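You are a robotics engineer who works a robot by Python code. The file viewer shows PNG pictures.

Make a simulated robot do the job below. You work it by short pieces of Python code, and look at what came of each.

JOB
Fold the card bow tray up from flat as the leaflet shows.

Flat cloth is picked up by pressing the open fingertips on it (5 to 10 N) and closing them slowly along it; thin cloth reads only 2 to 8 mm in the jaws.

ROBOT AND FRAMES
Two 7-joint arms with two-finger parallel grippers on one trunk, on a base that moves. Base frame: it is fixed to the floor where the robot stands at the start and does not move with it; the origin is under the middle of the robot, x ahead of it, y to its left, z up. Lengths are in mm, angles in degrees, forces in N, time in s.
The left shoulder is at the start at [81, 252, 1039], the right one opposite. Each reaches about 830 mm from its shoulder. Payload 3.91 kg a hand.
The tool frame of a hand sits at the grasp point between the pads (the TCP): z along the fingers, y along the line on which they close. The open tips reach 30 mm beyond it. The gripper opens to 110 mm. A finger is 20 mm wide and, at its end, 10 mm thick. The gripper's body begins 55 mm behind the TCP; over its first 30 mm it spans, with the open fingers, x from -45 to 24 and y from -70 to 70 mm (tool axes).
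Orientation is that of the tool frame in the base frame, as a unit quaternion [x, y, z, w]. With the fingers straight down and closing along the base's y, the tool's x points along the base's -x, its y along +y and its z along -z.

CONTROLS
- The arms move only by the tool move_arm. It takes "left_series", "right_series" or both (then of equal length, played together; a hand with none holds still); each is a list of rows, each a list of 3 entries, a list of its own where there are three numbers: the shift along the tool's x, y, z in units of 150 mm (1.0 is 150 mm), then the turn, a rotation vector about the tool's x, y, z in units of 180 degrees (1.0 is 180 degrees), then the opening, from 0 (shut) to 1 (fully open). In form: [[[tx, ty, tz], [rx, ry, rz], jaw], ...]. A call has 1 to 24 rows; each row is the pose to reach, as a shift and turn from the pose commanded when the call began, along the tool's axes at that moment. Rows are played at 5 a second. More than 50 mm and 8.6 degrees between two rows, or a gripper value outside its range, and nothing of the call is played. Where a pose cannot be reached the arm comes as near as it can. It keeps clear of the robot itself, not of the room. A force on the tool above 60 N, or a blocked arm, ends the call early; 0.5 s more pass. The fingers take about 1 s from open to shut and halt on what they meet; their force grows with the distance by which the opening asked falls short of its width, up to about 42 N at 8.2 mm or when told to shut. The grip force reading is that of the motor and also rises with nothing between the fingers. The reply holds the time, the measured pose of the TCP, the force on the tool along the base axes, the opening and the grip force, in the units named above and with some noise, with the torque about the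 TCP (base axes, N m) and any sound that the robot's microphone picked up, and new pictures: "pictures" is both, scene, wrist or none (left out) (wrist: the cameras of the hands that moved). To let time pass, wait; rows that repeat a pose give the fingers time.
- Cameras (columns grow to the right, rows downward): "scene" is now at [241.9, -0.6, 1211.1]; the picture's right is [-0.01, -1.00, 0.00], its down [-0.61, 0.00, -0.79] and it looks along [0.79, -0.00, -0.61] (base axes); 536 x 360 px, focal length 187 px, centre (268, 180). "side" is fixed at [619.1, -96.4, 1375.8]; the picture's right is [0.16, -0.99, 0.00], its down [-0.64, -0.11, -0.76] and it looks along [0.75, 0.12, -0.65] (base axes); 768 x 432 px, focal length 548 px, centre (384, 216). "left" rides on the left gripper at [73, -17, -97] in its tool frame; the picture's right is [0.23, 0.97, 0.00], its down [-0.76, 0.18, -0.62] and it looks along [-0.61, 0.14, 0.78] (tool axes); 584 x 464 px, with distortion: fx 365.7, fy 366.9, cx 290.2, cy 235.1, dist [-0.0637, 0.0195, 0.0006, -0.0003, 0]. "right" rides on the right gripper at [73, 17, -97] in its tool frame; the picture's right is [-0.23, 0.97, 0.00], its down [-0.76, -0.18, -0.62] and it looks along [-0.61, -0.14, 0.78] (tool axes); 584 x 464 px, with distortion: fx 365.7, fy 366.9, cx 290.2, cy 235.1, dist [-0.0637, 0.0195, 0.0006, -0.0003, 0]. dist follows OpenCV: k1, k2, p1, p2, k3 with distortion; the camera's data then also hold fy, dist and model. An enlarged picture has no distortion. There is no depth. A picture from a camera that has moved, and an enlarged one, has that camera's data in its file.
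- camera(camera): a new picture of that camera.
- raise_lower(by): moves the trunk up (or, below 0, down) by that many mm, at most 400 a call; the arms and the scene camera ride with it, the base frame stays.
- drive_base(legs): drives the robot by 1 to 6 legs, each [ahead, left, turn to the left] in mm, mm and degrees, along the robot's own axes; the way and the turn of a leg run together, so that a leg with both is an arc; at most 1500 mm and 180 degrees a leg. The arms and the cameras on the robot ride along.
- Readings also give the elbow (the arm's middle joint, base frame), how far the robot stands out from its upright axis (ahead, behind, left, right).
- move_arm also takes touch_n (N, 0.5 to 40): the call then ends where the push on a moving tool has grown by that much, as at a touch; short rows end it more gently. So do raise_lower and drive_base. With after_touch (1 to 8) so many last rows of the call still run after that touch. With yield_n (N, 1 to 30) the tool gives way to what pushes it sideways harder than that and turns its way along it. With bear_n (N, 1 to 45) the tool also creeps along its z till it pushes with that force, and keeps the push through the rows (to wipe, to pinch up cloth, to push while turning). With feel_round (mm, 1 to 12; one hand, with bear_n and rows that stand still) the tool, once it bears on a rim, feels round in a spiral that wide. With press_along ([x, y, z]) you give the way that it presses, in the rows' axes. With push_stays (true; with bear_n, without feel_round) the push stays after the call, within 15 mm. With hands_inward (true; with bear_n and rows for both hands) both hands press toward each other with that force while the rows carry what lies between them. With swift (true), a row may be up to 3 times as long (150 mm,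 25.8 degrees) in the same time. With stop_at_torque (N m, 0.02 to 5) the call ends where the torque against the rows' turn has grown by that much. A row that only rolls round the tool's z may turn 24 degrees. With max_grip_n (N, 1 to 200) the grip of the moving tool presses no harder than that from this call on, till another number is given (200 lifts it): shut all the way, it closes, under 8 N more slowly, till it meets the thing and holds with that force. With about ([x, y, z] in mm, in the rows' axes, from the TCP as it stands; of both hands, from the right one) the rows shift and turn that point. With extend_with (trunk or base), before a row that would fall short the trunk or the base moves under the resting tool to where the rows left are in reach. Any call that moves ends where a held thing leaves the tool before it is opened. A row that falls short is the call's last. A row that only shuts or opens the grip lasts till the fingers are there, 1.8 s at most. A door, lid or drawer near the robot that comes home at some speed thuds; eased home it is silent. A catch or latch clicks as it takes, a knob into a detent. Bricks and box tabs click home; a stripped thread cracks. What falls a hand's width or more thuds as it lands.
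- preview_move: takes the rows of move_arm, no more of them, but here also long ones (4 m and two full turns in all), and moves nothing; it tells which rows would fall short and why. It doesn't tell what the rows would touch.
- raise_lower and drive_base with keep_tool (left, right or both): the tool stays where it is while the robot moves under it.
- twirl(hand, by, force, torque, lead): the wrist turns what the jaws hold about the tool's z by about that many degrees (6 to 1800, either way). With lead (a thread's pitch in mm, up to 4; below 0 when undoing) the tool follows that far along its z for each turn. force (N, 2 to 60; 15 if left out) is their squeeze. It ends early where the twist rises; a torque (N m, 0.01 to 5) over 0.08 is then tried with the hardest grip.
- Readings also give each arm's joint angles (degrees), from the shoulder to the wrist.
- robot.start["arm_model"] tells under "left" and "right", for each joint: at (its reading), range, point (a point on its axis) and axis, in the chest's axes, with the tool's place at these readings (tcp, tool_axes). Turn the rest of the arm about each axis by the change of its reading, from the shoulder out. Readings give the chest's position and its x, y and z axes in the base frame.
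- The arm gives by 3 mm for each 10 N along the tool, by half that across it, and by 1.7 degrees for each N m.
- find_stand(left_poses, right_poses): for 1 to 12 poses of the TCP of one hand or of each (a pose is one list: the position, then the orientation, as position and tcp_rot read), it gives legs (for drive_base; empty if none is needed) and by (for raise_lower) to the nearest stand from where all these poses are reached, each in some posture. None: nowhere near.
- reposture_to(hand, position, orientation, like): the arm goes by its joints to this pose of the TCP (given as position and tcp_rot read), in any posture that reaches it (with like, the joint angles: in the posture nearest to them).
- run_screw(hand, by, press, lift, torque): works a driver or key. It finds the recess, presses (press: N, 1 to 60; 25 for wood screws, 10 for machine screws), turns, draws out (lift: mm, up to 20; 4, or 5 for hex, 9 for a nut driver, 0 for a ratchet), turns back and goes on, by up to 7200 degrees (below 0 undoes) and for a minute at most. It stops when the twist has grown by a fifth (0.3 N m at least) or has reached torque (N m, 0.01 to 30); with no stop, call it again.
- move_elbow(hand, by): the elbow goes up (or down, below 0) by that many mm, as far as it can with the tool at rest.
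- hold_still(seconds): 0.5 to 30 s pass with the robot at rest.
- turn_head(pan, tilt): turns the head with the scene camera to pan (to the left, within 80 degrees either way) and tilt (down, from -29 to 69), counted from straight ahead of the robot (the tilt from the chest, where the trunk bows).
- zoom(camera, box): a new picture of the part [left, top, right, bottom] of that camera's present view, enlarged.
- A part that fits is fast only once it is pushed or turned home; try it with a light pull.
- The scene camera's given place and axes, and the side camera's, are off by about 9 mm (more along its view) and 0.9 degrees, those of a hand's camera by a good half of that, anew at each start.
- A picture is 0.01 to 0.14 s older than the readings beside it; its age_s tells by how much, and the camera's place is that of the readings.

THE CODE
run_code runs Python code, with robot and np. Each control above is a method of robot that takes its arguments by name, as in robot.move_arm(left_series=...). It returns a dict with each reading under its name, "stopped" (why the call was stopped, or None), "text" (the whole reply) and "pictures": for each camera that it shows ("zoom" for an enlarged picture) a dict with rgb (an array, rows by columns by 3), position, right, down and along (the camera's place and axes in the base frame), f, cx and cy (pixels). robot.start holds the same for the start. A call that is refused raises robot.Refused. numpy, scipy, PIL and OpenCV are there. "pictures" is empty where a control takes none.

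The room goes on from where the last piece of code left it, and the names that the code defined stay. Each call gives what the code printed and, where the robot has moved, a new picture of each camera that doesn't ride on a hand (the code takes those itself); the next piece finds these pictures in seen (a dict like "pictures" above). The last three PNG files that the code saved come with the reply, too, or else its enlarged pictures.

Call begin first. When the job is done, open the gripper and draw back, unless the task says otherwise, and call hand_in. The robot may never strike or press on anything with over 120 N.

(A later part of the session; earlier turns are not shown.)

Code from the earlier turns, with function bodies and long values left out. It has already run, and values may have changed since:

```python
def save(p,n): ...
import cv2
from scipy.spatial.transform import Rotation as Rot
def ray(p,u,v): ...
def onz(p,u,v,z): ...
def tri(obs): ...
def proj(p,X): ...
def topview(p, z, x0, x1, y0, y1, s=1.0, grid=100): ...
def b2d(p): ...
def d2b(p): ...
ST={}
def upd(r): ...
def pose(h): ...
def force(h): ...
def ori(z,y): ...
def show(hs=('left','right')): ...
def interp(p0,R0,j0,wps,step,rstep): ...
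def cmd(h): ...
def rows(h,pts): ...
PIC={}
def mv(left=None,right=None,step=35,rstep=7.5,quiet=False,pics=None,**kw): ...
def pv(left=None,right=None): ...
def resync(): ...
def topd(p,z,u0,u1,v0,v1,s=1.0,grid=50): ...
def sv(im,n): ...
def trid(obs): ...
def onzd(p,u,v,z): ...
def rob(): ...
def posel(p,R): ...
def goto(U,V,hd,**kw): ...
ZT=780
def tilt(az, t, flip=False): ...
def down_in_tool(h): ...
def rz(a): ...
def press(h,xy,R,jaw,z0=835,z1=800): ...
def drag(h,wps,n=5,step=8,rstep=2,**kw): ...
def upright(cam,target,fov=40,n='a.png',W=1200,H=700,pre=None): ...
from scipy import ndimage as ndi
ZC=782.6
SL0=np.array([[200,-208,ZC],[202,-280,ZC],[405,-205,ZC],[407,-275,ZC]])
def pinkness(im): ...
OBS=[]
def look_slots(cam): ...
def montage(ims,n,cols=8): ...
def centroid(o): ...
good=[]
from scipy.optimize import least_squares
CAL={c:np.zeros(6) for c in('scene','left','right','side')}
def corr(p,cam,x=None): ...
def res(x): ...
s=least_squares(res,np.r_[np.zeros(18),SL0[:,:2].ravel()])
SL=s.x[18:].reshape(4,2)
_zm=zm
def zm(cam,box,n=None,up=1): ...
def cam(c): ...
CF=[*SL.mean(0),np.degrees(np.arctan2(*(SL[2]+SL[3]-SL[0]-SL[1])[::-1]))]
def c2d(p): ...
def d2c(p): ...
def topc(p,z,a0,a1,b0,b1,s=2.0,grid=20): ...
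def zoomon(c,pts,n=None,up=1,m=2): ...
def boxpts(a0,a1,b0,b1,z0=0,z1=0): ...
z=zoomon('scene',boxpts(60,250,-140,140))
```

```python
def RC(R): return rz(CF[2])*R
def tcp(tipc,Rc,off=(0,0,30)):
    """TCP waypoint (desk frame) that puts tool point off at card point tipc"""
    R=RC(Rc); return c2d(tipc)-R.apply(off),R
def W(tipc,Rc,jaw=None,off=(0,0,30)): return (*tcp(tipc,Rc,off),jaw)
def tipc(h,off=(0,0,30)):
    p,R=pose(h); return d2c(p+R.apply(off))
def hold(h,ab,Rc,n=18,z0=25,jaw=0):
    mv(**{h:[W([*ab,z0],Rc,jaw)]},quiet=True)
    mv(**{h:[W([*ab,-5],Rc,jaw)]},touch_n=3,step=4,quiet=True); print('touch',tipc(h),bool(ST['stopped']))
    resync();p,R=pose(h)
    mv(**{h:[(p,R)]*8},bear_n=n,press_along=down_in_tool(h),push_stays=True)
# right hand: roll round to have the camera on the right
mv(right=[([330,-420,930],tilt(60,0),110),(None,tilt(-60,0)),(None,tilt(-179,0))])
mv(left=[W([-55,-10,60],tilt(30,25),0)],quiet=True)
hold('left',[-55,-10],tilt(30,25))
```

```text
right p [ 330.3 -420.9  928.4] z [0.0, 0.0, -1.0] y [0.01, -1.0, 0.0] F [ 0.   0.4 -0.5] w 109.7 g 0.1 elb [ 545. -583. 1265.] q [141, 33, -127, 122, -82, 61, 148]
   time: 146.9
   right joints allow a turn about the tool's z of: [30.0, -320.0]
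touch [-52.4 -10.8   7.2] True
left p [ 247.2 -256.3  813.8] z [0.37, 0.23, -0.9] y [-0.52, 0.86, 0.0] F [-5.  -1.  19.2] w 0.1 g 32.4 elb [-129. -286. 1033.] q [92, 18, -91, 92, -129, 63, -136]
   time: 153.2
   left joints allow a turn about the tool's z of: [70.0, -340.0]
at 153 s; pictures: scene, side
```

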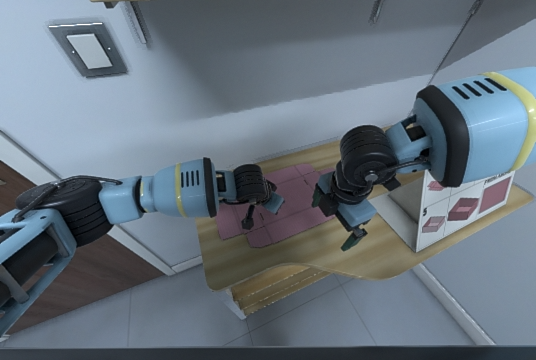

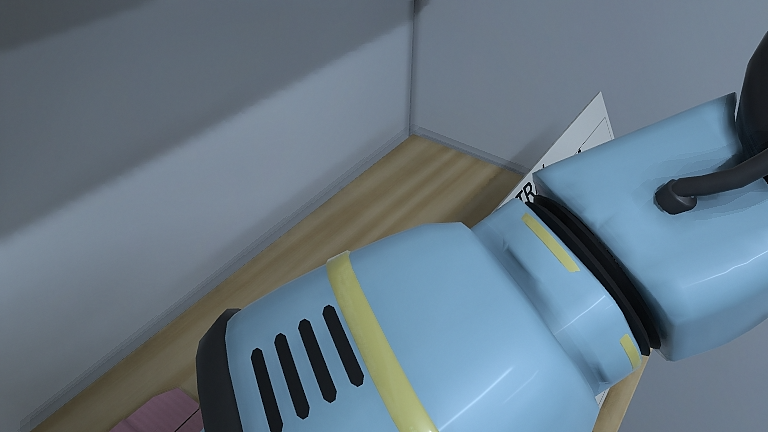

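```python
def rx(a): return Rot.from_euler('x',a,degrees=True)
def ry(a): return Rot.from_euler('y',a,degrees=True)
Rn=rx(2.3)*tilt(-179.99,0); print(Rn.as_matrix().round(3).tolist())
offp=(0,50,30)
mv(right=[W([55,-140,100],Rn,100,offp),W([55,-140,15],Rn,100,offp)],step=25)
mv(right=[W([55,-140,-6],Rn,100,offp)],touch_n=3,step=3,pics='wrist');print(tipc('right',offp))
save(PIC['right'],'a.png')
zoomon('left',boxpts(30,80,-150,-100,0,30),'b.png',1.5);
```

```text
[[1.0, 0.0, 0.0], [0.0, -0.999, 0.04], [0.0, -0.04, -0.999]]
right p [ 368.  -327.1  825.6] z [-0.0, 0.04, -1.0] y [0.01, -1.0, -0.04] F [ 0.6 -0.4  0.5] w 100.0 g 0.0 elb [ 529. -540. 1179.] q [121, 26, -126, 95, -88, 55, 134]
   time: 156.1
   right joints allow a turn about the tool's z of: [40.0, -300.0]
STOPPED: stopped in row 7 (right hand): the force on the tool changed by as much as was asked; the commanded pose now lies on the row's line, as far along as the tool got
right p [ 367.9 -327.7  811.8] z [-0.0, 0.03, -1.0] y [0.01, -1.0, -0.03] F [0.8 1.  1.6] w 100.0 g 0.0 elb [ 527. -537. 1171.] q [120, 26, -126, 94, -88, 54, 134]
   time: 157.9
   right joints allow a turn about the tool's z of: [40.0, -300.0]
   stopped in row 7 (right hand): the force on the tool changed by as much as was asked; the commanded pose now lies on the row's line, as far along as the tool got
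[  55.1 -139.7    0.1]
at 158 s; pictures: scene, side, a.png, b.png
```

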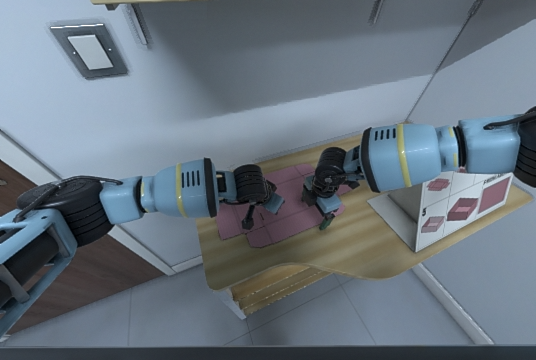

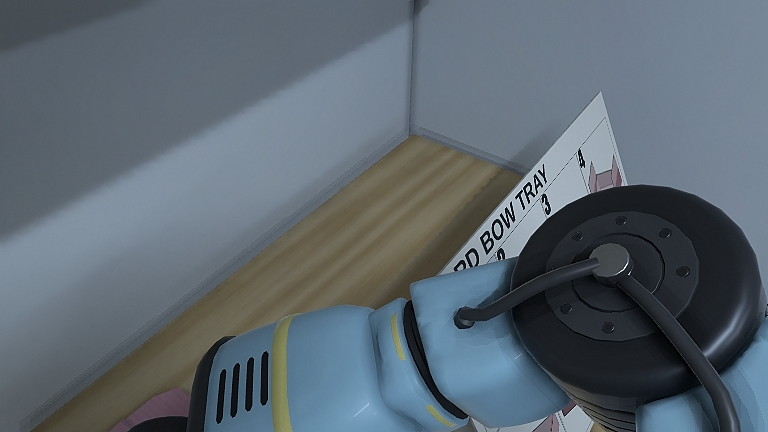

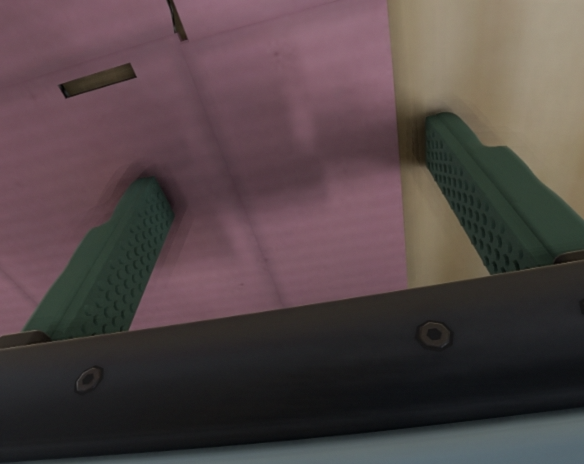

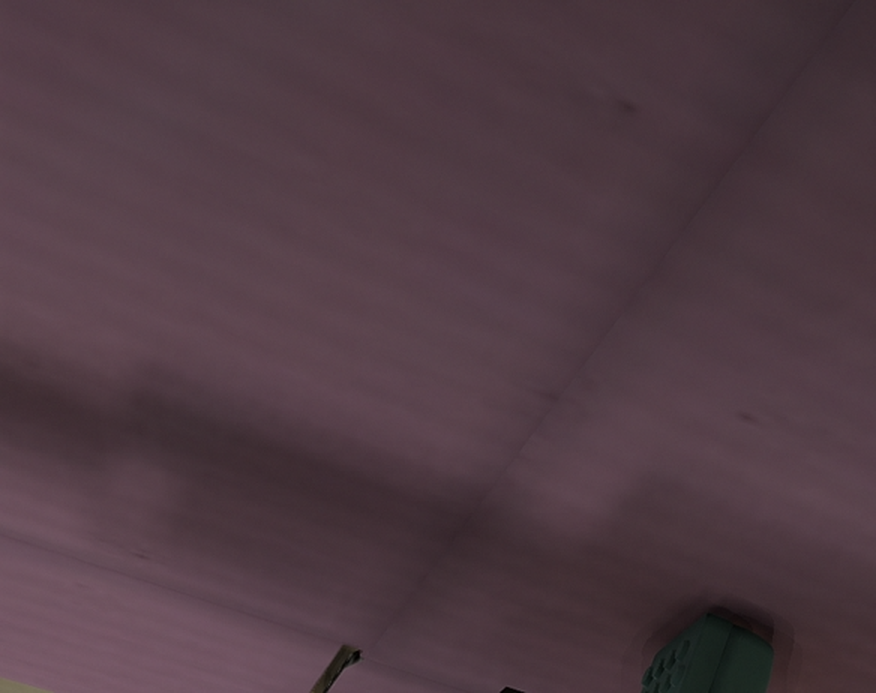

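```python
resync()
mv(right=[W([55,-127,0.2],Rn,100,offp)],touch_n=5,step=1.5,pics='wrist');print(tipc('right',offp));show(['left'])
save(PIC['right'],'a.png')
```

```text
right p [ 368.6 -317.3  812.2] z [-0.0, 0.04, -1.0] y [0.02, -1.0, -0.04] F [-1.1 -3.9  0.2] w 100.5 g 2.1 elb [ 524. -534. 1169.] q [119, 25, -125, 92, -88, 55, 132]
   time: 159.9
   right joints allow a turn about the tool's z of: [40.0, -300.0]
[  56.4 -129.2    0.3]
left p [ 247.4 -256.2  813.8] z [0.37, 0.23, -0.9] y [-0.52, 0.86, 0.0] F [-3.4  0.8 17.6] w 0.1 g 32.9 elb [-127. -286. 1036.] q [92, 18, -91, 92, -129, 63, -136]
   time: 159.9
   right joints allow a turn about the tool's z of: [40.0, -300.0]
at 160 s; pictures: scene, side, a.png
```

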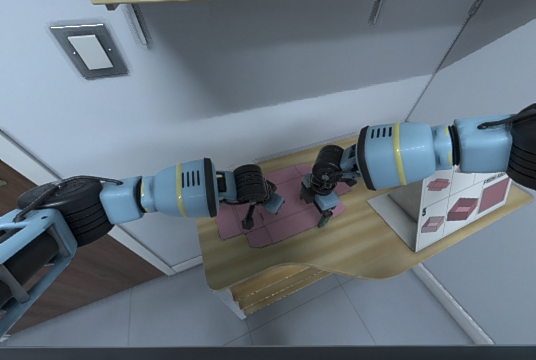

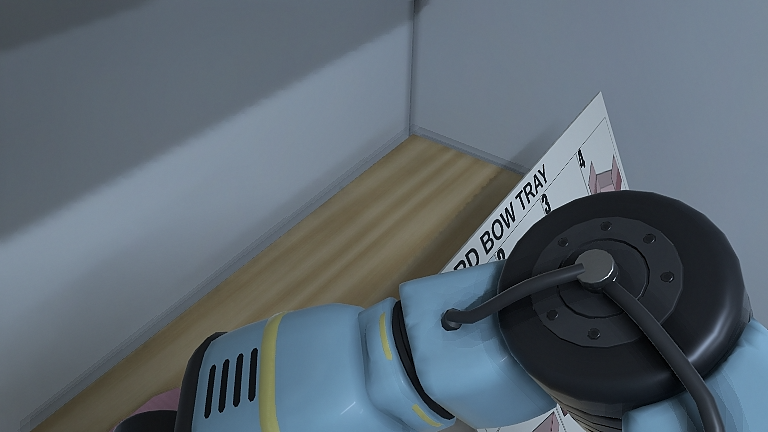

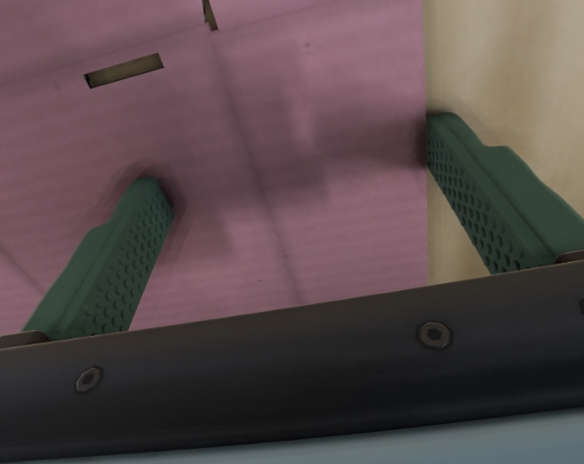

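```python
def arcpt(th,pre=6,dz=0.2): return [55,-67.5-63.5*np.cos(np.radians(th))+pre,dz+63.5*np.sin(np.radians(th))]
mv(right=[W(arcpt(0),Rn,100,offp)]*2,step=1.5)
mv(right=[W(arcpt(t),Rn,100,offp) for t in range(2,21,2)],pics='wrist');print(tipc('right',offp));show(['left'])
save(PIC['right'],'a.png')
```

```text
right p [ 368.2 -315.8  812.5] z [0.0, 0.04, -1.0] y [0.02, -1.0, -0.04] F [ 1.7 -4.1  0.6] w 100.6 g 2.3 elb [ 522. -534. 1169.] q [119, 24, -125, 92, -88, 55, 132]
   time: 160.6
   right joints allow a turn about the tool's z of: [40.0, -300.0]
right p [ 367.  -310.1  834.9] z [0.0, 0.05, -1.0] y [0.02, -1.0, -0.05] F [-0.4 -0.2 -0.3] w 100.0 g 0.1 elb [ 521. -534. 1177.] q [121, 25, -124, 92, -86, 57, 132]
   time: 162.9
   right joints allow a turn about the tool's z of: [40.0, -300.0]
[  55.1 -121.7   22.6]
left p [ 247.6 -255.6  813.8] z [0.37, 0.23, -0.9] y [-0.52, 0.86, 0.0] F [-4.2  0.6 18.6] w 0.1 g 32.7 elb [-127. -286. 1036.] q [92, 18, -91, 92, -130, 63, -136]
   time: 162.9
   right joints allow a turn about the tool's z of: [40.0, -300.0]
at 163 s; pictures: scene, side, a.png
```

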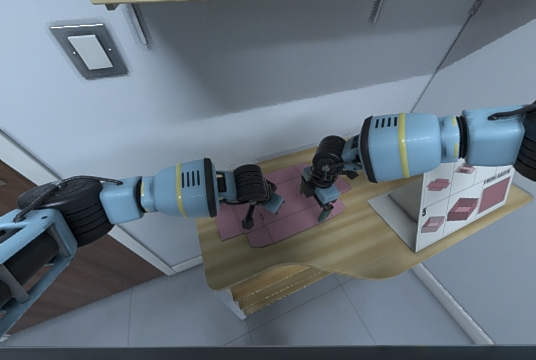

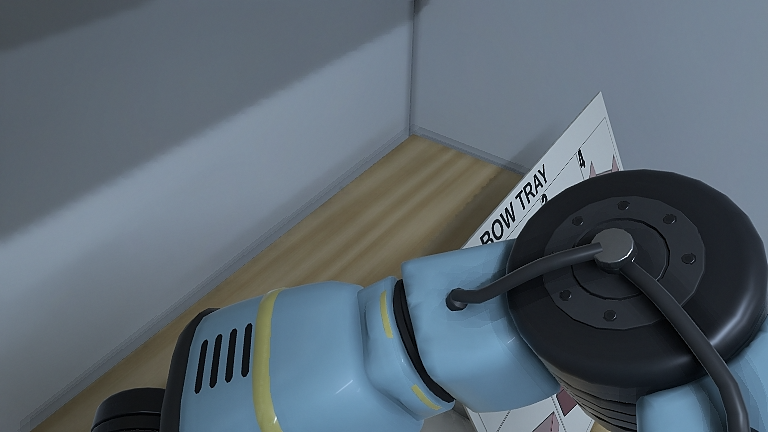

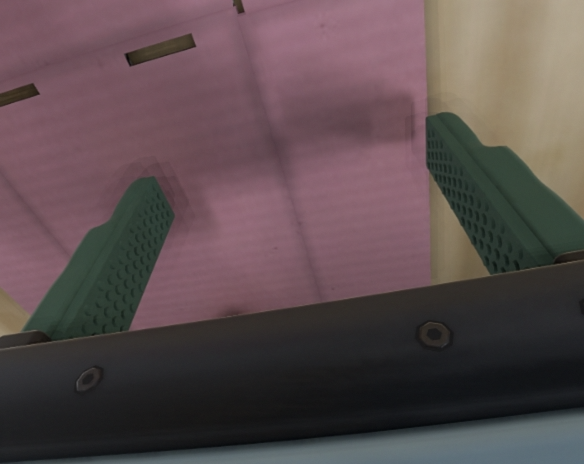

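```python
z=zoomon('scene',boxpts(-250,250,-140,140),'b.png',2);sv(topc(z,2.6,-260,260,-150,150,2.5),'a.png')
save(cam('left'),'c.png')
```

```text
at 163 s; pictures: b.png, a.png, c.png
```

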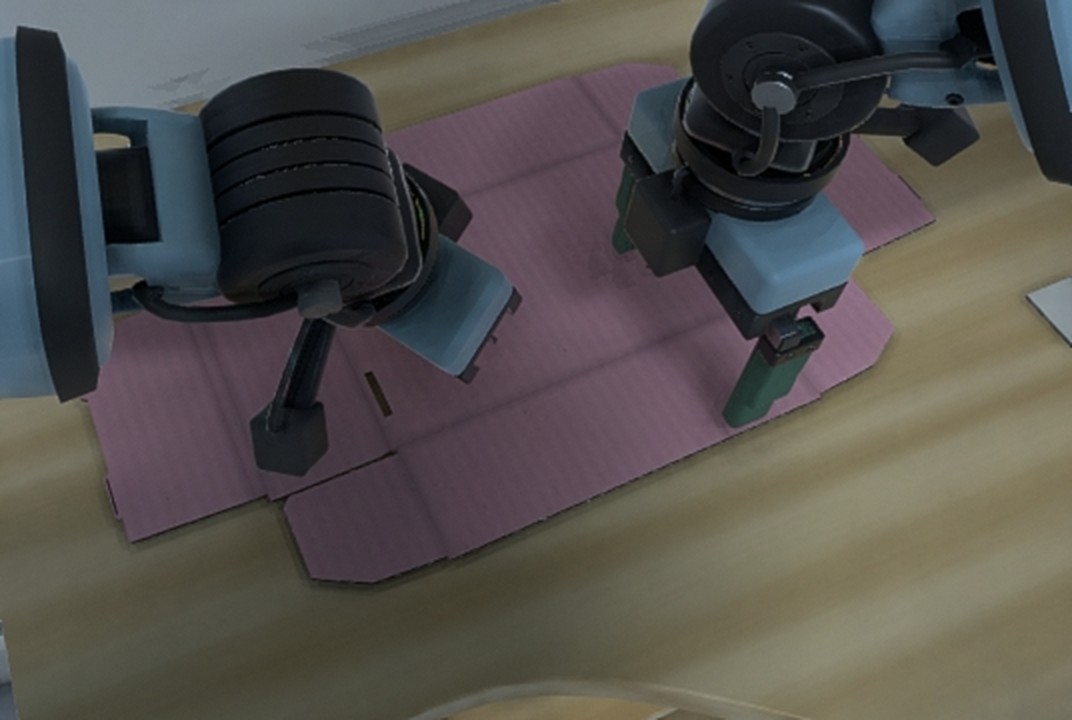

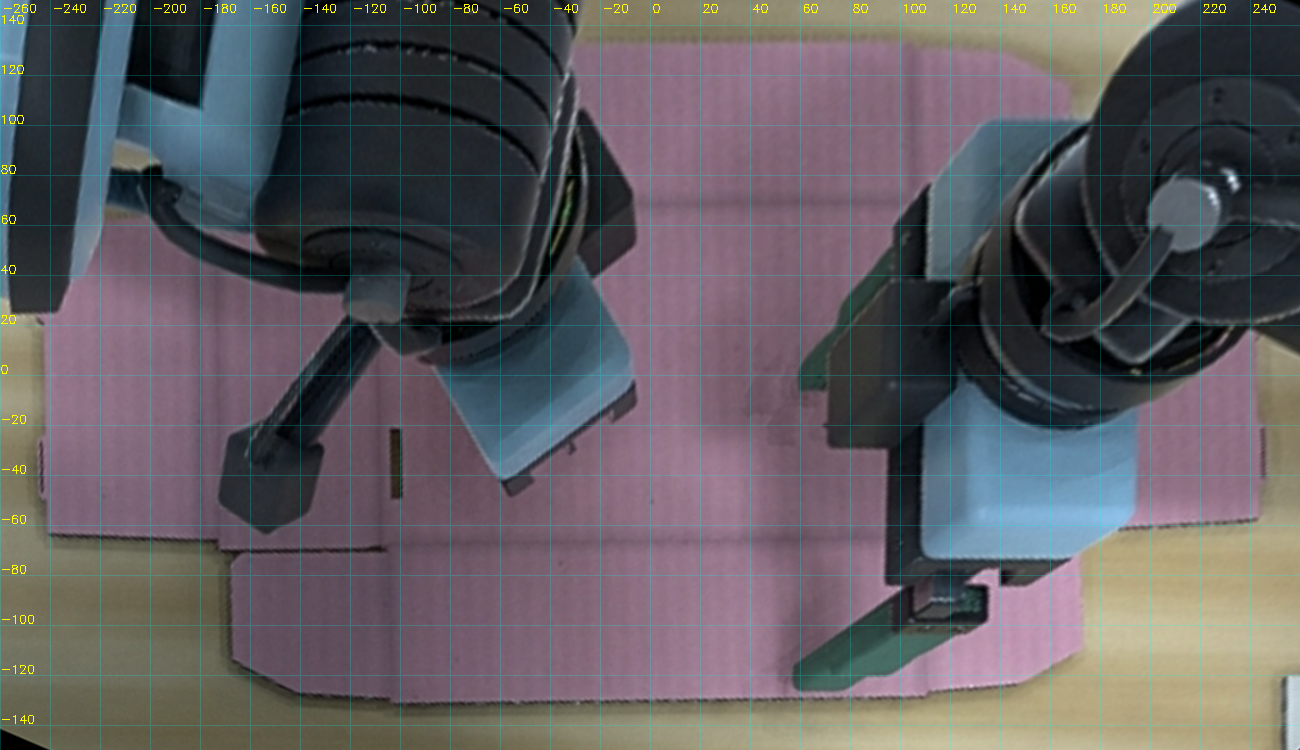

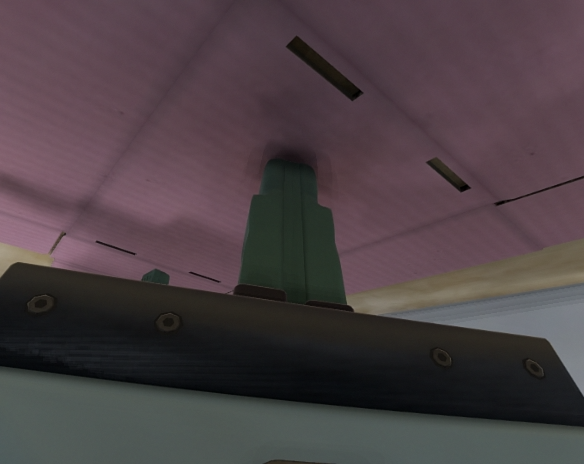

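```python
SLC=np.array([[-103.05,35.5],[-103.05,-35.5],[103.05,35.5],[103.05,-35.5]])
def locate(cams=('scene',),setit=True,n=None,rad=25):
    A=[];B=[];ims=[]
    for c in cams:
        p=cam(c);h,w=p['rgb'].shape[:2]
        for s in SLC:
            X=d2b(c2d([*s,2.6]));uv=proj(p,X)[0];d=(X-p['position'])@p['along']
            if d<20 or not(10<uv[0]<w-10 and 10<uv[1]<h-10): continue
            r=max((rad+10)*p['f']/d,w/16)
            z=zm(c,[max(0,uv[0]-r),max(0,uv[1]-r),min(w,uv[0]+r),min(h,uv[1]+r)])
            t=topc(z,2.6,s[0]-rad,s[0]+rad,s[1]-rad-8,s[1]+rad+8,4,0);ims.append(t)
            k=t[...,0].astype(float)-t[...,1];med=np.percentile(k,75)
            lab,m=ndi.label(ndi.gaussian_filter(k,1)<med*.5)
            for j in range(1,m+1):
                ys,xs=np.nonzero(lab==j)
                if 1300<len(ys)<3200 and 100<np.ptp(ys)<125 and np.ptp(xs)<45 and xs.min()>0 and ys.min()>0 and xs.max()<t.shape[1]-1 and ys.max()<t.shape[0]-1:
                    A.append(s);B.append([s[0]-rad+xs.mean()/4,s[1]+rad+8-ys.mean()/4]);break
    if n and ims: montage(ims,n,min(6,len(ims)))
    A=np.array(A);B=np.array(B)
    if len({tuple(a) for a in A})<2: print('slots found',A,B);return
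    a=A-A.mean(0);b=B-B.mean(0);th=np.arctan2((a[:,0]*b[:,1]-a[:,1]*b[:,0]).sum(),(a*b).sum())
    Rm=np.array([[np.cos(th),-np.sin(th)],[np.sin(th),np.cos(th)]]);t=B.mean(0)-Rm@A.mean(0)
    print('n',len(A),'shift',t,'turn',round(np.degrees(th),2),'res',np.abs(A@Rm.T+t-B).max().round(1))
    if setit: CF[:]=[*c2d([*t,0])[:2],CF[2]+np.degrees(th)];print('CF',np.round(CF,1))
mv(right=[W([75,-145,40],Rn,100,offp)],left=[W([-55,-10,30],tilt(30,25))],quiet=True)
locate(('left','right'),n='a.png')
hold('left',[5,-12],tilt(10,35),n=30)
```

```text
n 6 shift [0.3 2.2] turn 0.7 res 0.8
CF [ 311.1 -235.6    1.7]
touch [  7.3 -11.6   8.3] True
left p [ 301.4 -250.7  812.9] z [0.58, 0.12, -0.81] y [-0.2, 0.98, 0.0] F [-6.1 -2.8 29.8] w 0.1 g 32.4 elb [-112. -292. 1032.] q [91, 14, -92, 82, -122, 45, -162]
   time: 169.1
   left joints allow a turn about the tool's z of: [60.0, -360.0]
at 169 s; pictures: scene, side, a.png
```

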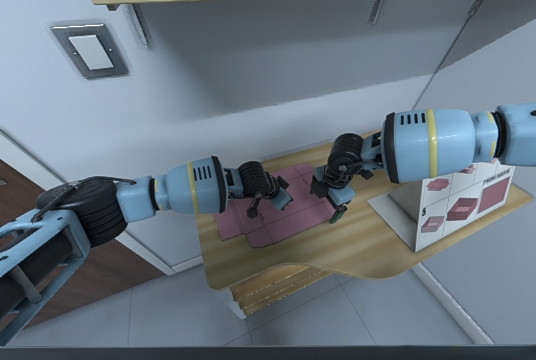

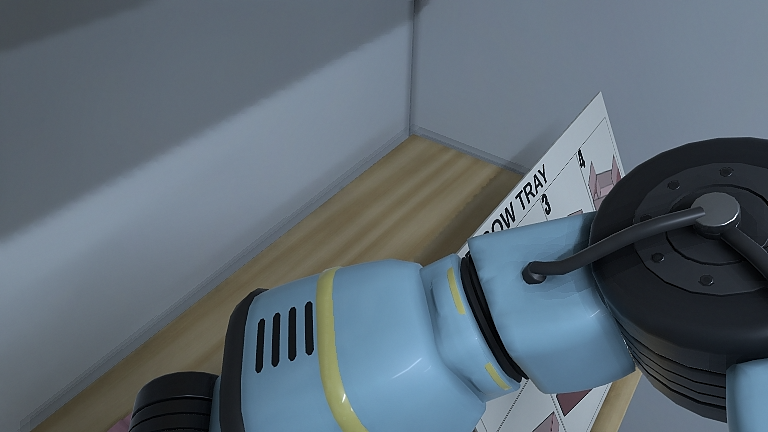

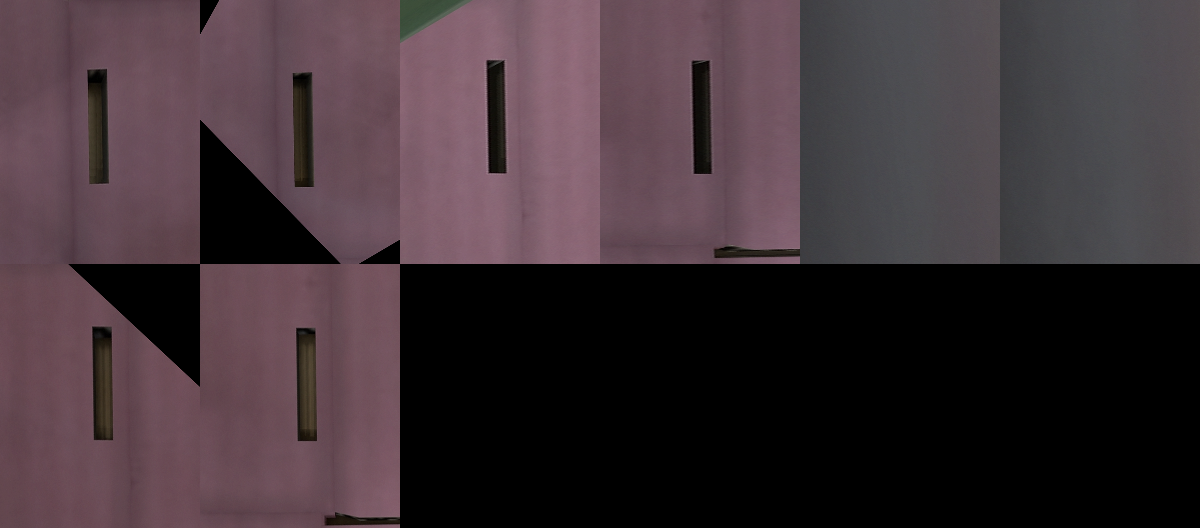

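```python
A0=58
mv(right=[W([A0,-139,10],Rn,100,offp)],quiet=True)
mv(right=[W([A0,-139,-6],Rn,100,offp)],touch_n=3,step=3,quiet=True);print(tipc('right',offp))
resync();z0=tipc('right',offp)[2]
for b in(-129,-126,-124):
    mv(right=[W([A0,b,z0],Rn,100,offp)]*3,step=2,quiet=True);print(b,tipc('right',offp),force('right'),ST['right_gripper_force'])
for zz in (1.5,3,6):
    mv(right=[W([A0,-123.5,z0+zz],Rn,100,offp)]*3,step=1,quiet=True);print(zz,tipc('right',offp),force('right'),ST['right_gripper_force'])
save(cam('right'),'a.png');zoomon('scene',boxpts(-110,170,-140,-60,0,30),'b.png',2);
```

```text
[  59.6 -138.4    0.7]
-129 [  57.7 -129.3    0.8] [ 2.1 -1.8  1.6] 1.8
-126 [  58.8 -129.6    0.7] [ 1.3 -6.8  0.4] 3.8
-124 [  59.8 -128.9    0.9] [ 0.9 -8.9  0.3] 4.2
1.5 [  59.8 -128.7    1.4] [  2.6 -10.7  -0.6] 5.2
3 [  59.5 -129.     1.5] [  2.8 -10.3  -1. ] 5.1
6 [  58.7 -128.9    4.9] [ 2.5 -9.3 -1.9] 5.3
at 178 s; pictures: scene, side, a.png, b.png
```

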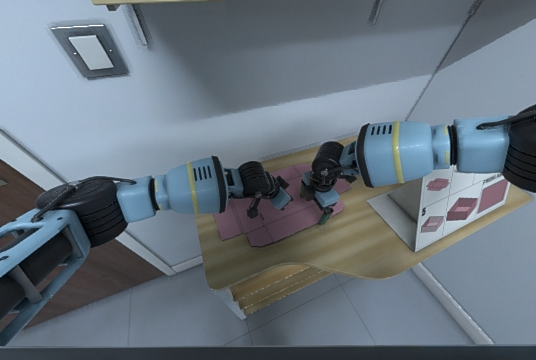

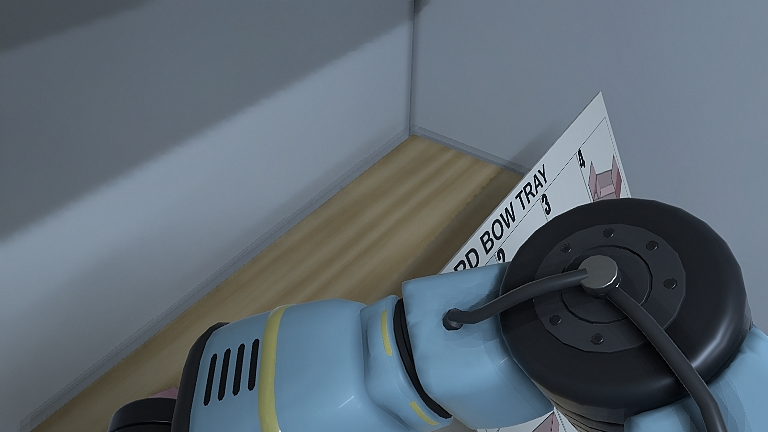

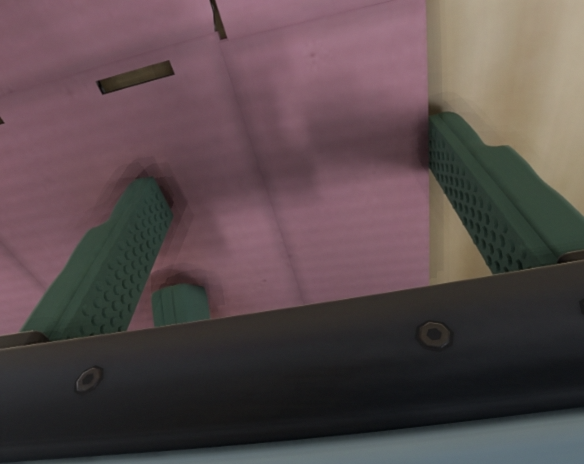

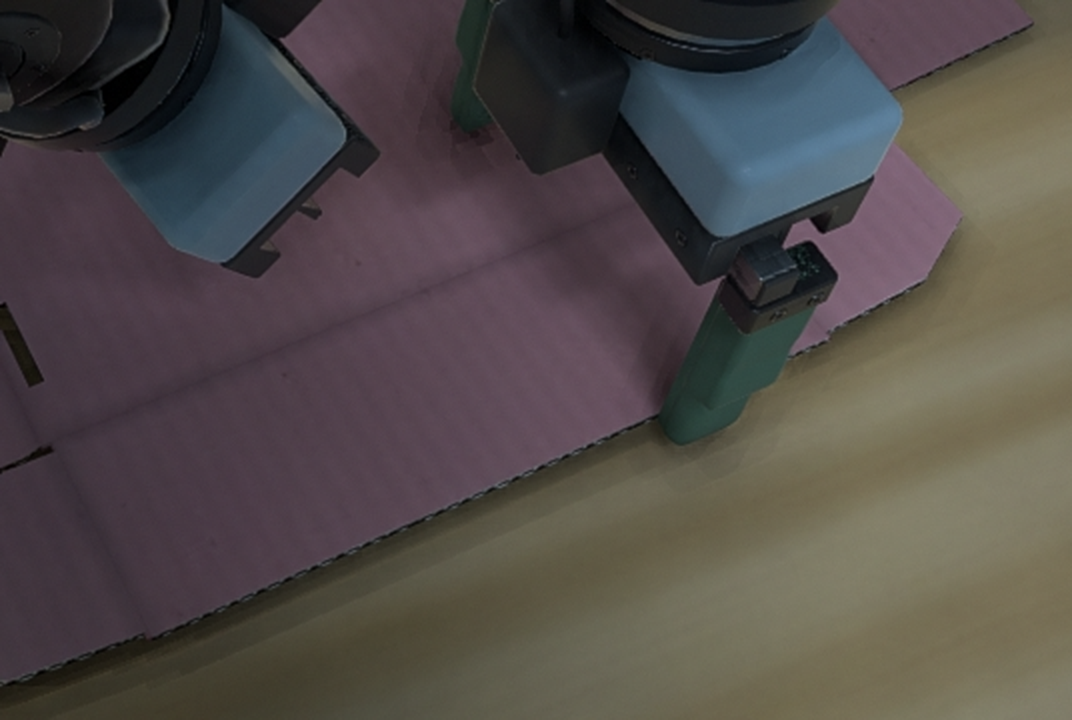

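```python
def arcpt(th,pre=7.5,dz=0.7): return [A0,-67.5-63.5*np.cos(np.radians(th))+pre,dz+63.5*np.sin(np.radians(th))]
for t0,t1,pre in((7,15,7.5),(16,25,7),(26,35,6),(36,45,5)):
    mv(right=[W(arcpt(t,pre),Rn,100,offp) for t in np.arange(t0,t1+.1,1.5)],quiet=True);print(t1,tipc('right',offp),force('right'),ST['right_gripper_force'],force('left'))
save(cam('right'),'a.png');zoomon('scene',boxpts(-170,170,-140,0,0,60),'b.png',2);
```

```text
15 [  59.8 -126.6   16.1] [ 3.3 -9.7 -1.1] 5.2 [-6.   0.4 30.6]
25 [  59.7 -123.1   25.8] [ 2.6 -9.7 -0.8] 5.1 [-6.2  1.2 30.2]
35 [  58.2 -117.1   35.9] [ 3.5 -8.5 -0.4] 4.0 [-5.2  0.8 30.5]
45 [  58.  -109.4   45.6] [ 2.4 -5.5 -0.5] 2.6 [-6.   1.3 30.6]
at 185 s; pictures: scene, side, a.png, b.png
```

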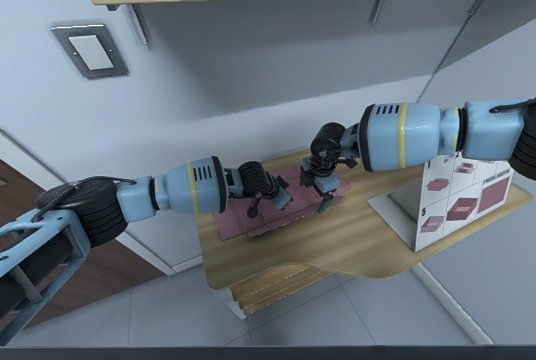

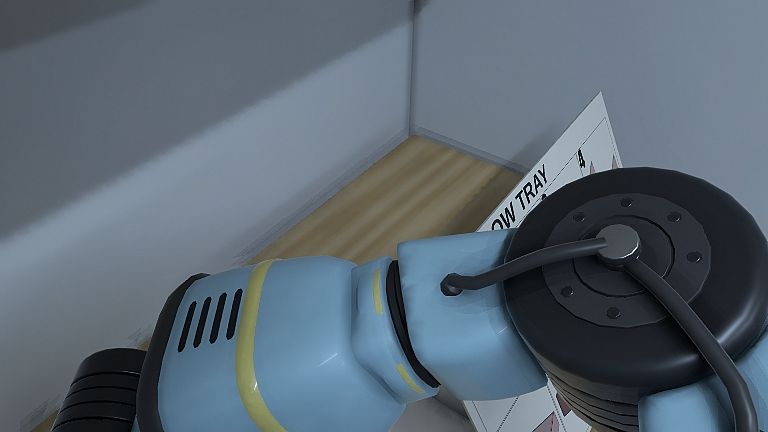

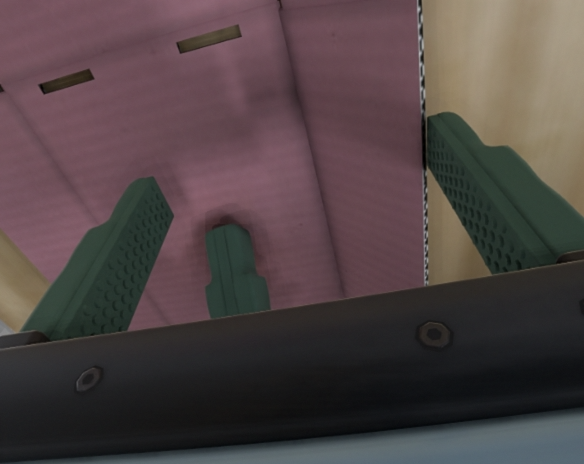

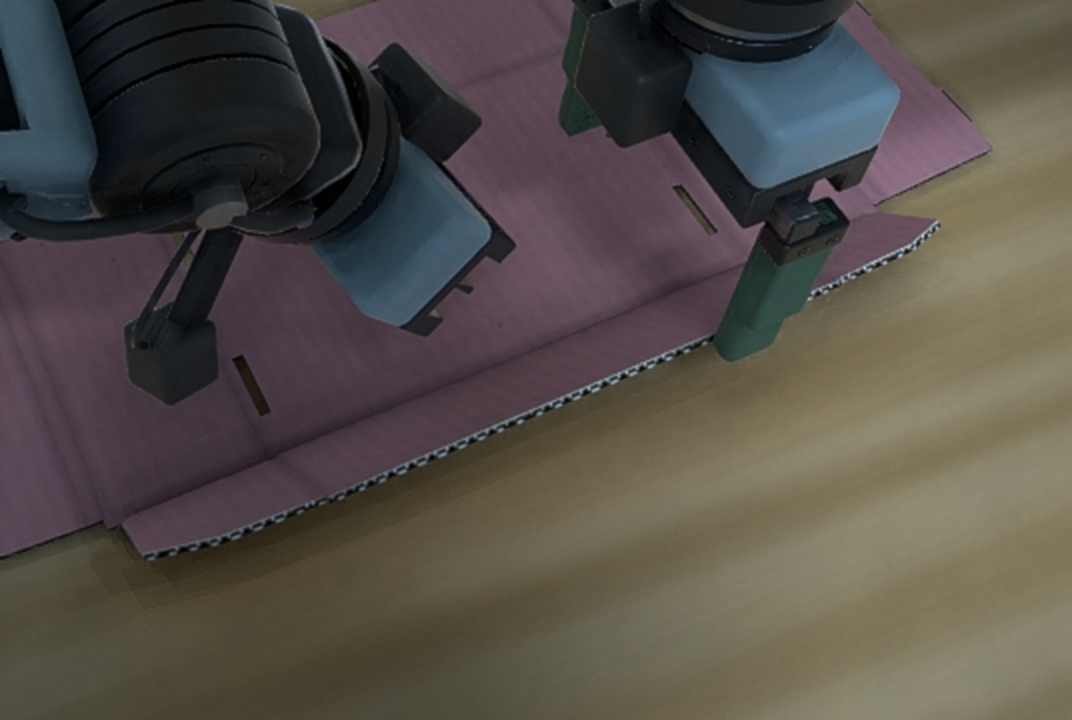

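```python
mv(right=[W([A0,-93,46],Rn,100,offp)],step=2,quiet=True);print(tipc('right',offp),force('right'))
for b in(-97,-101,-106):
    mv(right=[W([A0,b,40],Rn,100,offp)]*2,step=3,quiet=True);print(tipc('right',offp),force('right'))
mv(right=[W([A0,-135,20],Rn,100,offp),W([A0+20,-150,20],Rn,100,offp),W([A0+40,-150,90],Rn,100,offp)],step=8,quiet=True)
def card_model(A):
    """outline polylines in the card frame. A: dict N,F (long walls), eNL.. (ears), L,R (end), L1,L2,R1,R2 (roll creases)"""
    g=lambda k:np.radians(A.get(k,0));out={};h=1.3
    for k,sb in(('N',-1),('F',1)):
        t=g(k);u=np.array([0,sb*np.cos(t),np.sin(t)]);nrm=np.array([0,-sb*np.sin(t),np.cos(t)]);o=np.array([0,sb*67.5,h]);ex=np.array([1.,0,0])
        out[k]=np.array([o+ex*a+u*r for a,r in((-106.3,0),(-106.3,63.8),(106.3,63.8),(106.3,0))])
        for e,sa in(('L',-1),('R',1)):
            f=g('e'+k+e);d=sa*ex*np.cos(f)+nrm*np.sin(f);o2=o+ex*sa*106.3
            out['e'+k+e]=np.array([o2+d*s+u*r for s,r in((0,3),(59,3),(63.2,7),(63.2,45.5),(37,59.5),(0,62))])
    for e,sa in(('L',-1),('R',1)):
        o=np.array([sa*109.5,0,h]);t=0;ey=np.array([0,1.,0])
        for k,l,w0,w1 in((e,64,69,69),(e+'1',7,65,65),(e+'2',61.8,65,62)):
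            t+=g(k);d=np.array([sa*np.cos(t),0,np.sin(t)])
            out[k]=np.array([o-ey*w0,o+d*l-ey*w1,o+d*l+ey*w1,o+ey*w0]);o=o+d*l
    out['B']=np.array([[-109.5,-67.5,2.6],[109.5,-67.5,2.6],[109.5,67.5,2.6],[-109.5,67.5,2.6],[-109.5,-67.5,2.6]])
    return out
ANG={}
def overlay(p,n,A=None,up=2,keys=None):
    im=cv2.resize(p['rgb'],None,fx=up,fy=up,interpolation=cv2.INTER_CUBIC);im=np.clip(im*1.25,0,255).astype('u1');ov=im.copy()
    for k,P in card_model(ANG if A is None else A).items():
        if keys and k not in keys: continue
        X=d2b(c2d(P))
        if (((X-p['position'])@p['along'])<15).any(): continue
        cv2.polylines(ov,[np.round((proj(p,X)*up+(up-1)/2)*16).astype(np.int32)],False,(0,255,0),1,cv2.LINE_AA,4)
    sv(cv2.addWeighted(im,.4,ov,.6,0),n)
def fit(p,uv,key,part,idx,rng=(0,180),up=2):
    """angle 'key' that brings corner idx of part nearest pixel uv (in the saved picture)"""
    uv=(np.array(uv)-(up-1)/2)/up;best=min((np.linalg.norm(proj(p,d2b(c2d(card_model({**ANG,key:t})[part][idx])))[0]-uv),t) for t in np.arange(*rng,.5))
    print(key,best[1],'err px',round(best[0]*up,1));ANG[key]=best[1]
ANG['N']=40
zs=zoomon('scene',boxpts(-170,170,-140,0,0,60));overlay(zs,'a.png');overlay(cam('right'),'b.png',up=1.5)
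```

```text
[ 57.9 -95.9  48.3] [ 0.8 -7.6  4.5]
[ 58.3 -98.   40.6] [-0.7 -4.7  2.8]
[  56.6 -101.    39.6] [ 0.6 -3.8 -0.2]
[  56.3 -105.    39.7] [ 0.2 -1.7 -0.5]
at 194 s; pictures: scene, side, a.png, b.png
```

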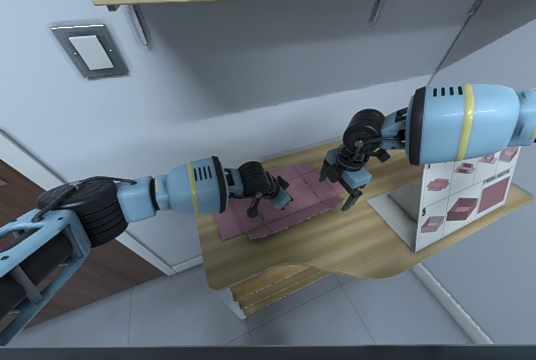

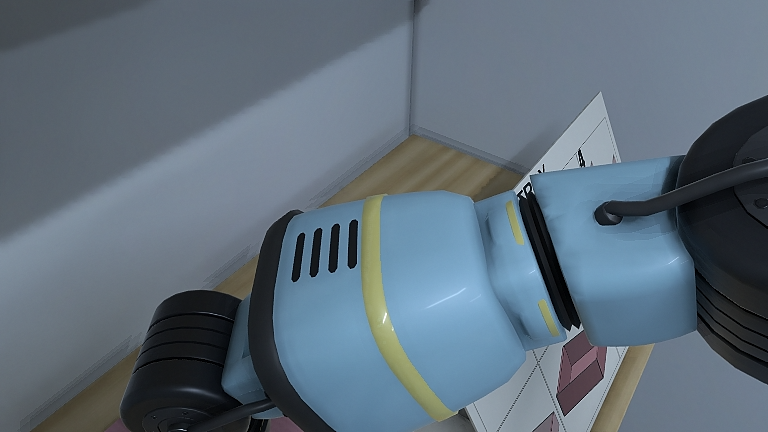

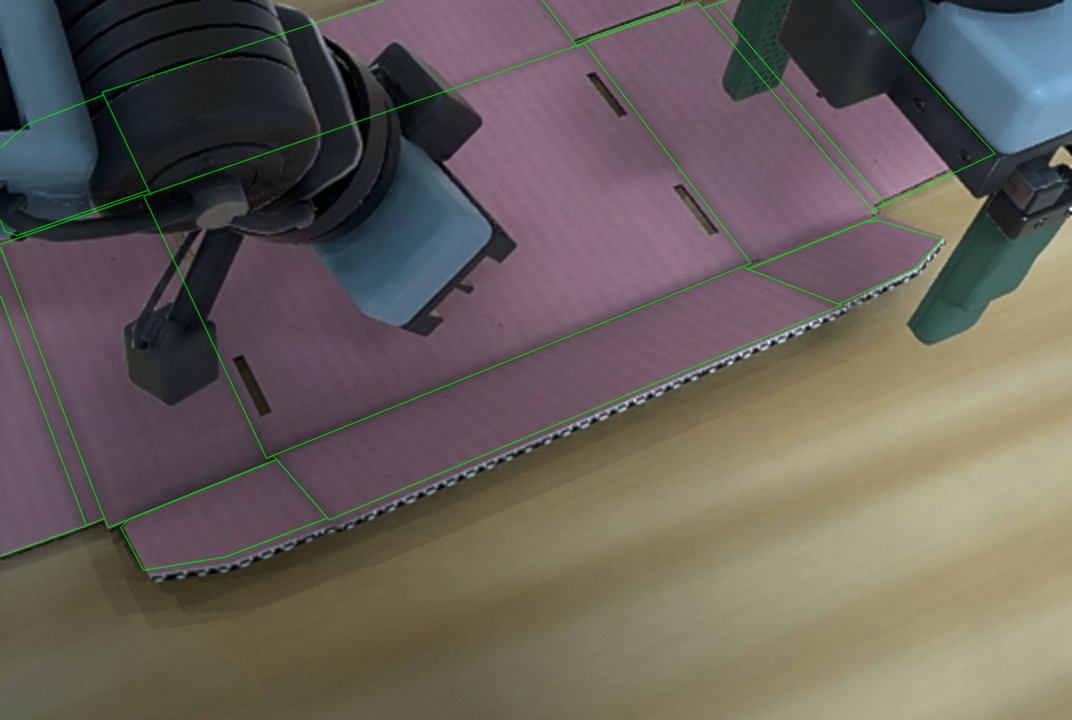

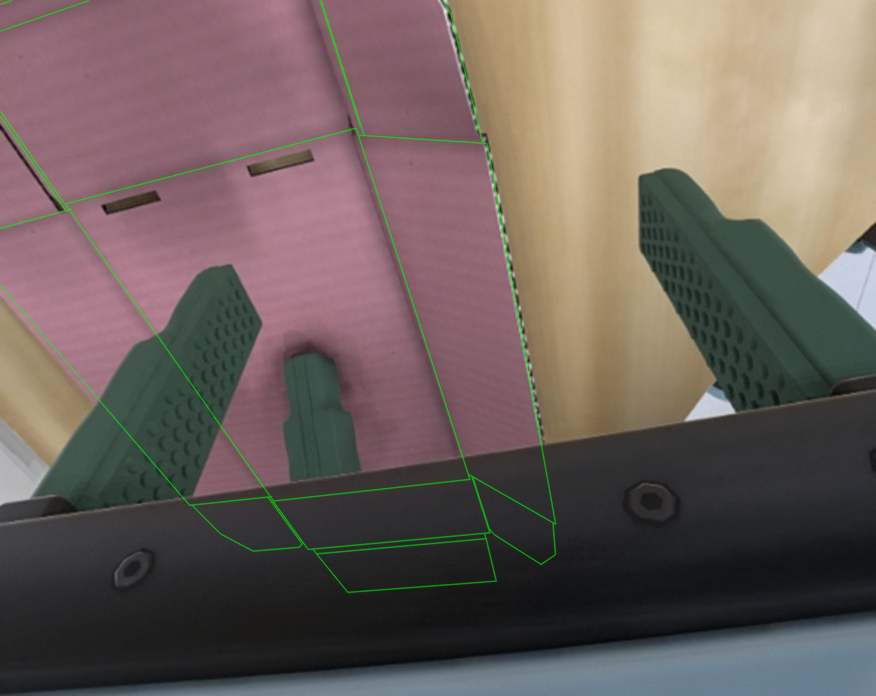

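```python
ANG['N']=38
mv(left=[W([5,-12,30],tilt(10,35))],quiet=True)
hold('left',[-3,-3],tilt(12,20),n=30)
Rn2=ry(8)*tilt(-179.99,0); print(Rn2.as_matrix().round(2).tolist())
o60=(0,30,30)
def wallpt(th,sb,a,r=54):
    t=np.radians(th)
    if th<=90: return [a,sb*(67.5+63.8*np.cos(t)+1.2),1.3+63.8*np.sin(t)-(63.8-r)]
    return [a,sb*(67.5+r*np.cos(t)+1.2*np.sin(t)),1.3+r*np.sin(t)-1.2*np.cos(t)]
mv(right=[W([75,-135,90],Rn2,60,o60),W([75,-130,28],Rn2,60,o60)],quiet=True)
for t0,t1 in((38,70),(72,95),(97,117)):
    mv(right=[W(wallpt(t,-1,75),Rn2,60,o60) for t in np.arange(t0,t1+.1,2.5)]+[W(wallpt(t1,-1,75),Rn2,60,o60)],quiet=True);print(t1,tipc('right',o60),force('right'),force('left'))
ANG['N']=114;overlay(cam('right'),'a.png',up=1.5)
mv(right=[W(wallpt(t,-1,75),Rn2,60,o60) for t in np.arange(115,70,-5)],quiet=True)
ANG['N']=90;overlay(cam('right'),'b.png',up=1.5)
```

```text
touch [-3.5 -3.2  7.3] True
left p [ 298.3 -241.6  815. ] z [0.34, 0.09, -0.94] y [-0.24, 0.97, 0.01] F [-7.8 -1.7 29.8] w 0.1 g 32.3 elb [ -65. -295. 1056.] q [96, 7, -93, 71, -111, 60, -167]
   time: 199.5
   left joints allow a turn about the tool's z of: [0.0, -360.0]
[[0.99, 0.0, -0.14], [0.0, -1.0, -0.0], [-0.14, -0.0, -0.99]]
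70 [ 75.8 -92.2  54. ] [-0.1 -4.9  2.2] [-7.  -1.4 28.3]
95 [ 74.6 -66.   57.1] [-1.7 -3.4  1.1] [-6.8 -1.5 28.2]
117 [ 74.9 -46.   52.6] [-0.1 -3.2  3.1] [-6.8 -0.  29. ]
at 210 s; pictures: scene, side, a.png, b.png
```

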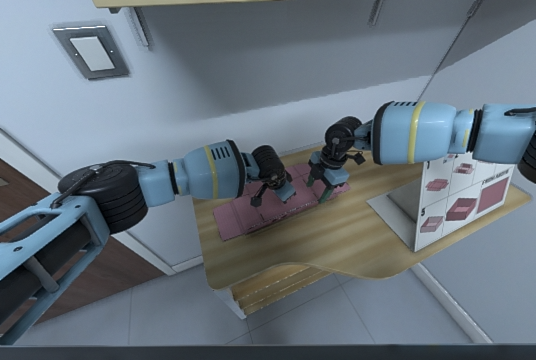

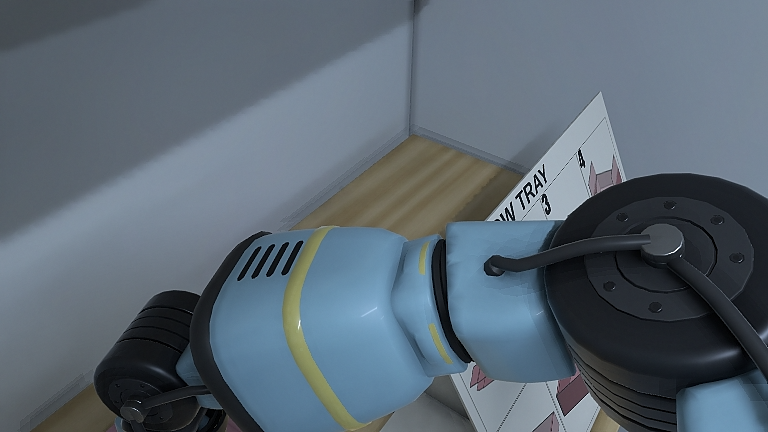

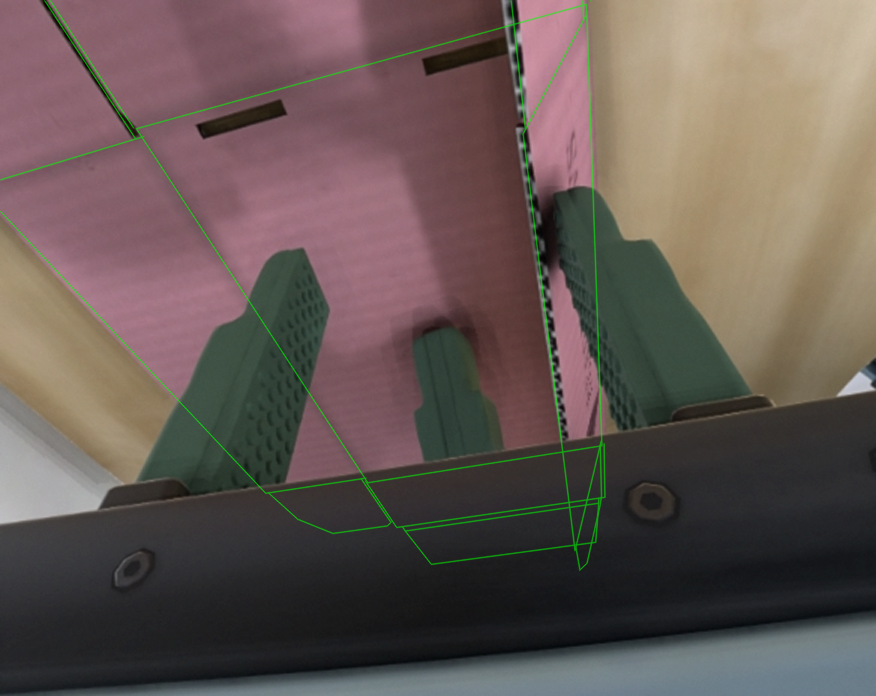

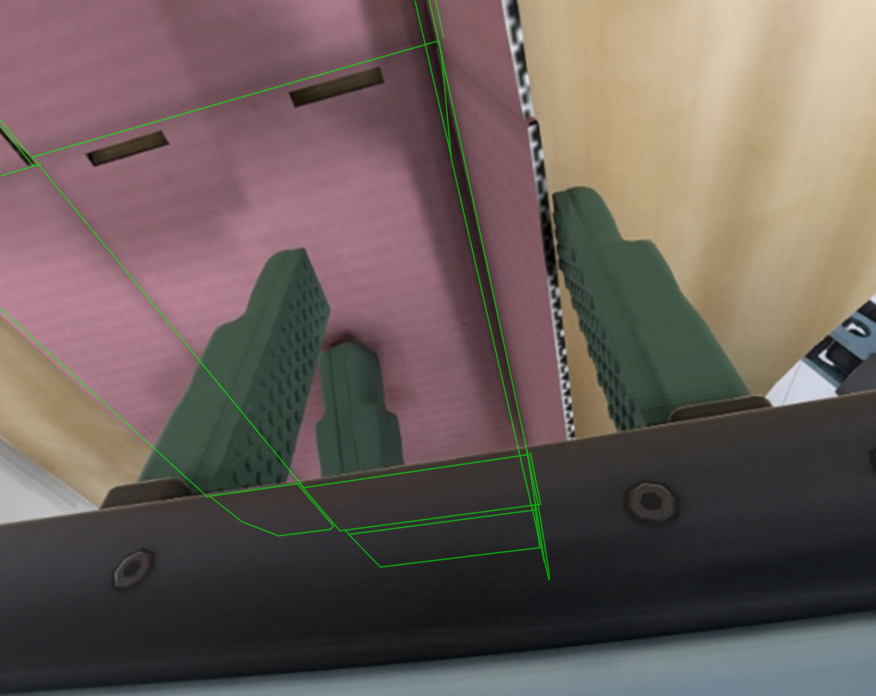

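```python
print(force('right'))
mv(right=[W([75,-120,45],Rn2,60,o60)],step=4,quiet=True)
def edgefit(p,key,part,i0,i1,rng,extra={}):
    """angle for which the part's cut edge (flutes: strong black/white texture) lies on the model line"""
    g=p['rgb'].astype(float);g=g.mean(2);e=np.abs(cv2.Laplacian(cv2.GaussianBlur(g,(0,0),.8),cv2.CV_64F));e=cv2.GaussianBlur(e,(0,0),1.5);S=[]
    T=np.arange(*rng,.5)
    for t in T:
        P=card_model({**ANG,**extra,key:t})[part];uv=proj(p,d2b(c2d(P[i0]+np.linspace(.05,.95,80)[:,None]*(P[i1]-P[i0]))))
        S.append(ndi.map_coordinates(e,uv[:,::-1].T,order=1).mean())
    ANG[key]=float(T[np.argmax(S)]);print(key,ANG[key],'score',round(max(S)/np.median(S),1));return ANG[key]
p=cam('right');edgefit(p,'N','N',1,2,(40,100));overlay(p,'a.png',up=1.5)
upd(robot.hold_still(seconds=10));p=cam('right');edgefit(p,'N','N',1,2,(40,100));
```

```text
[-0.1 -0.3  0.4]
N 74.5 score 15.1
N 74.5 score 14.5
at 223 s; pictures: scene, side, a.png
```

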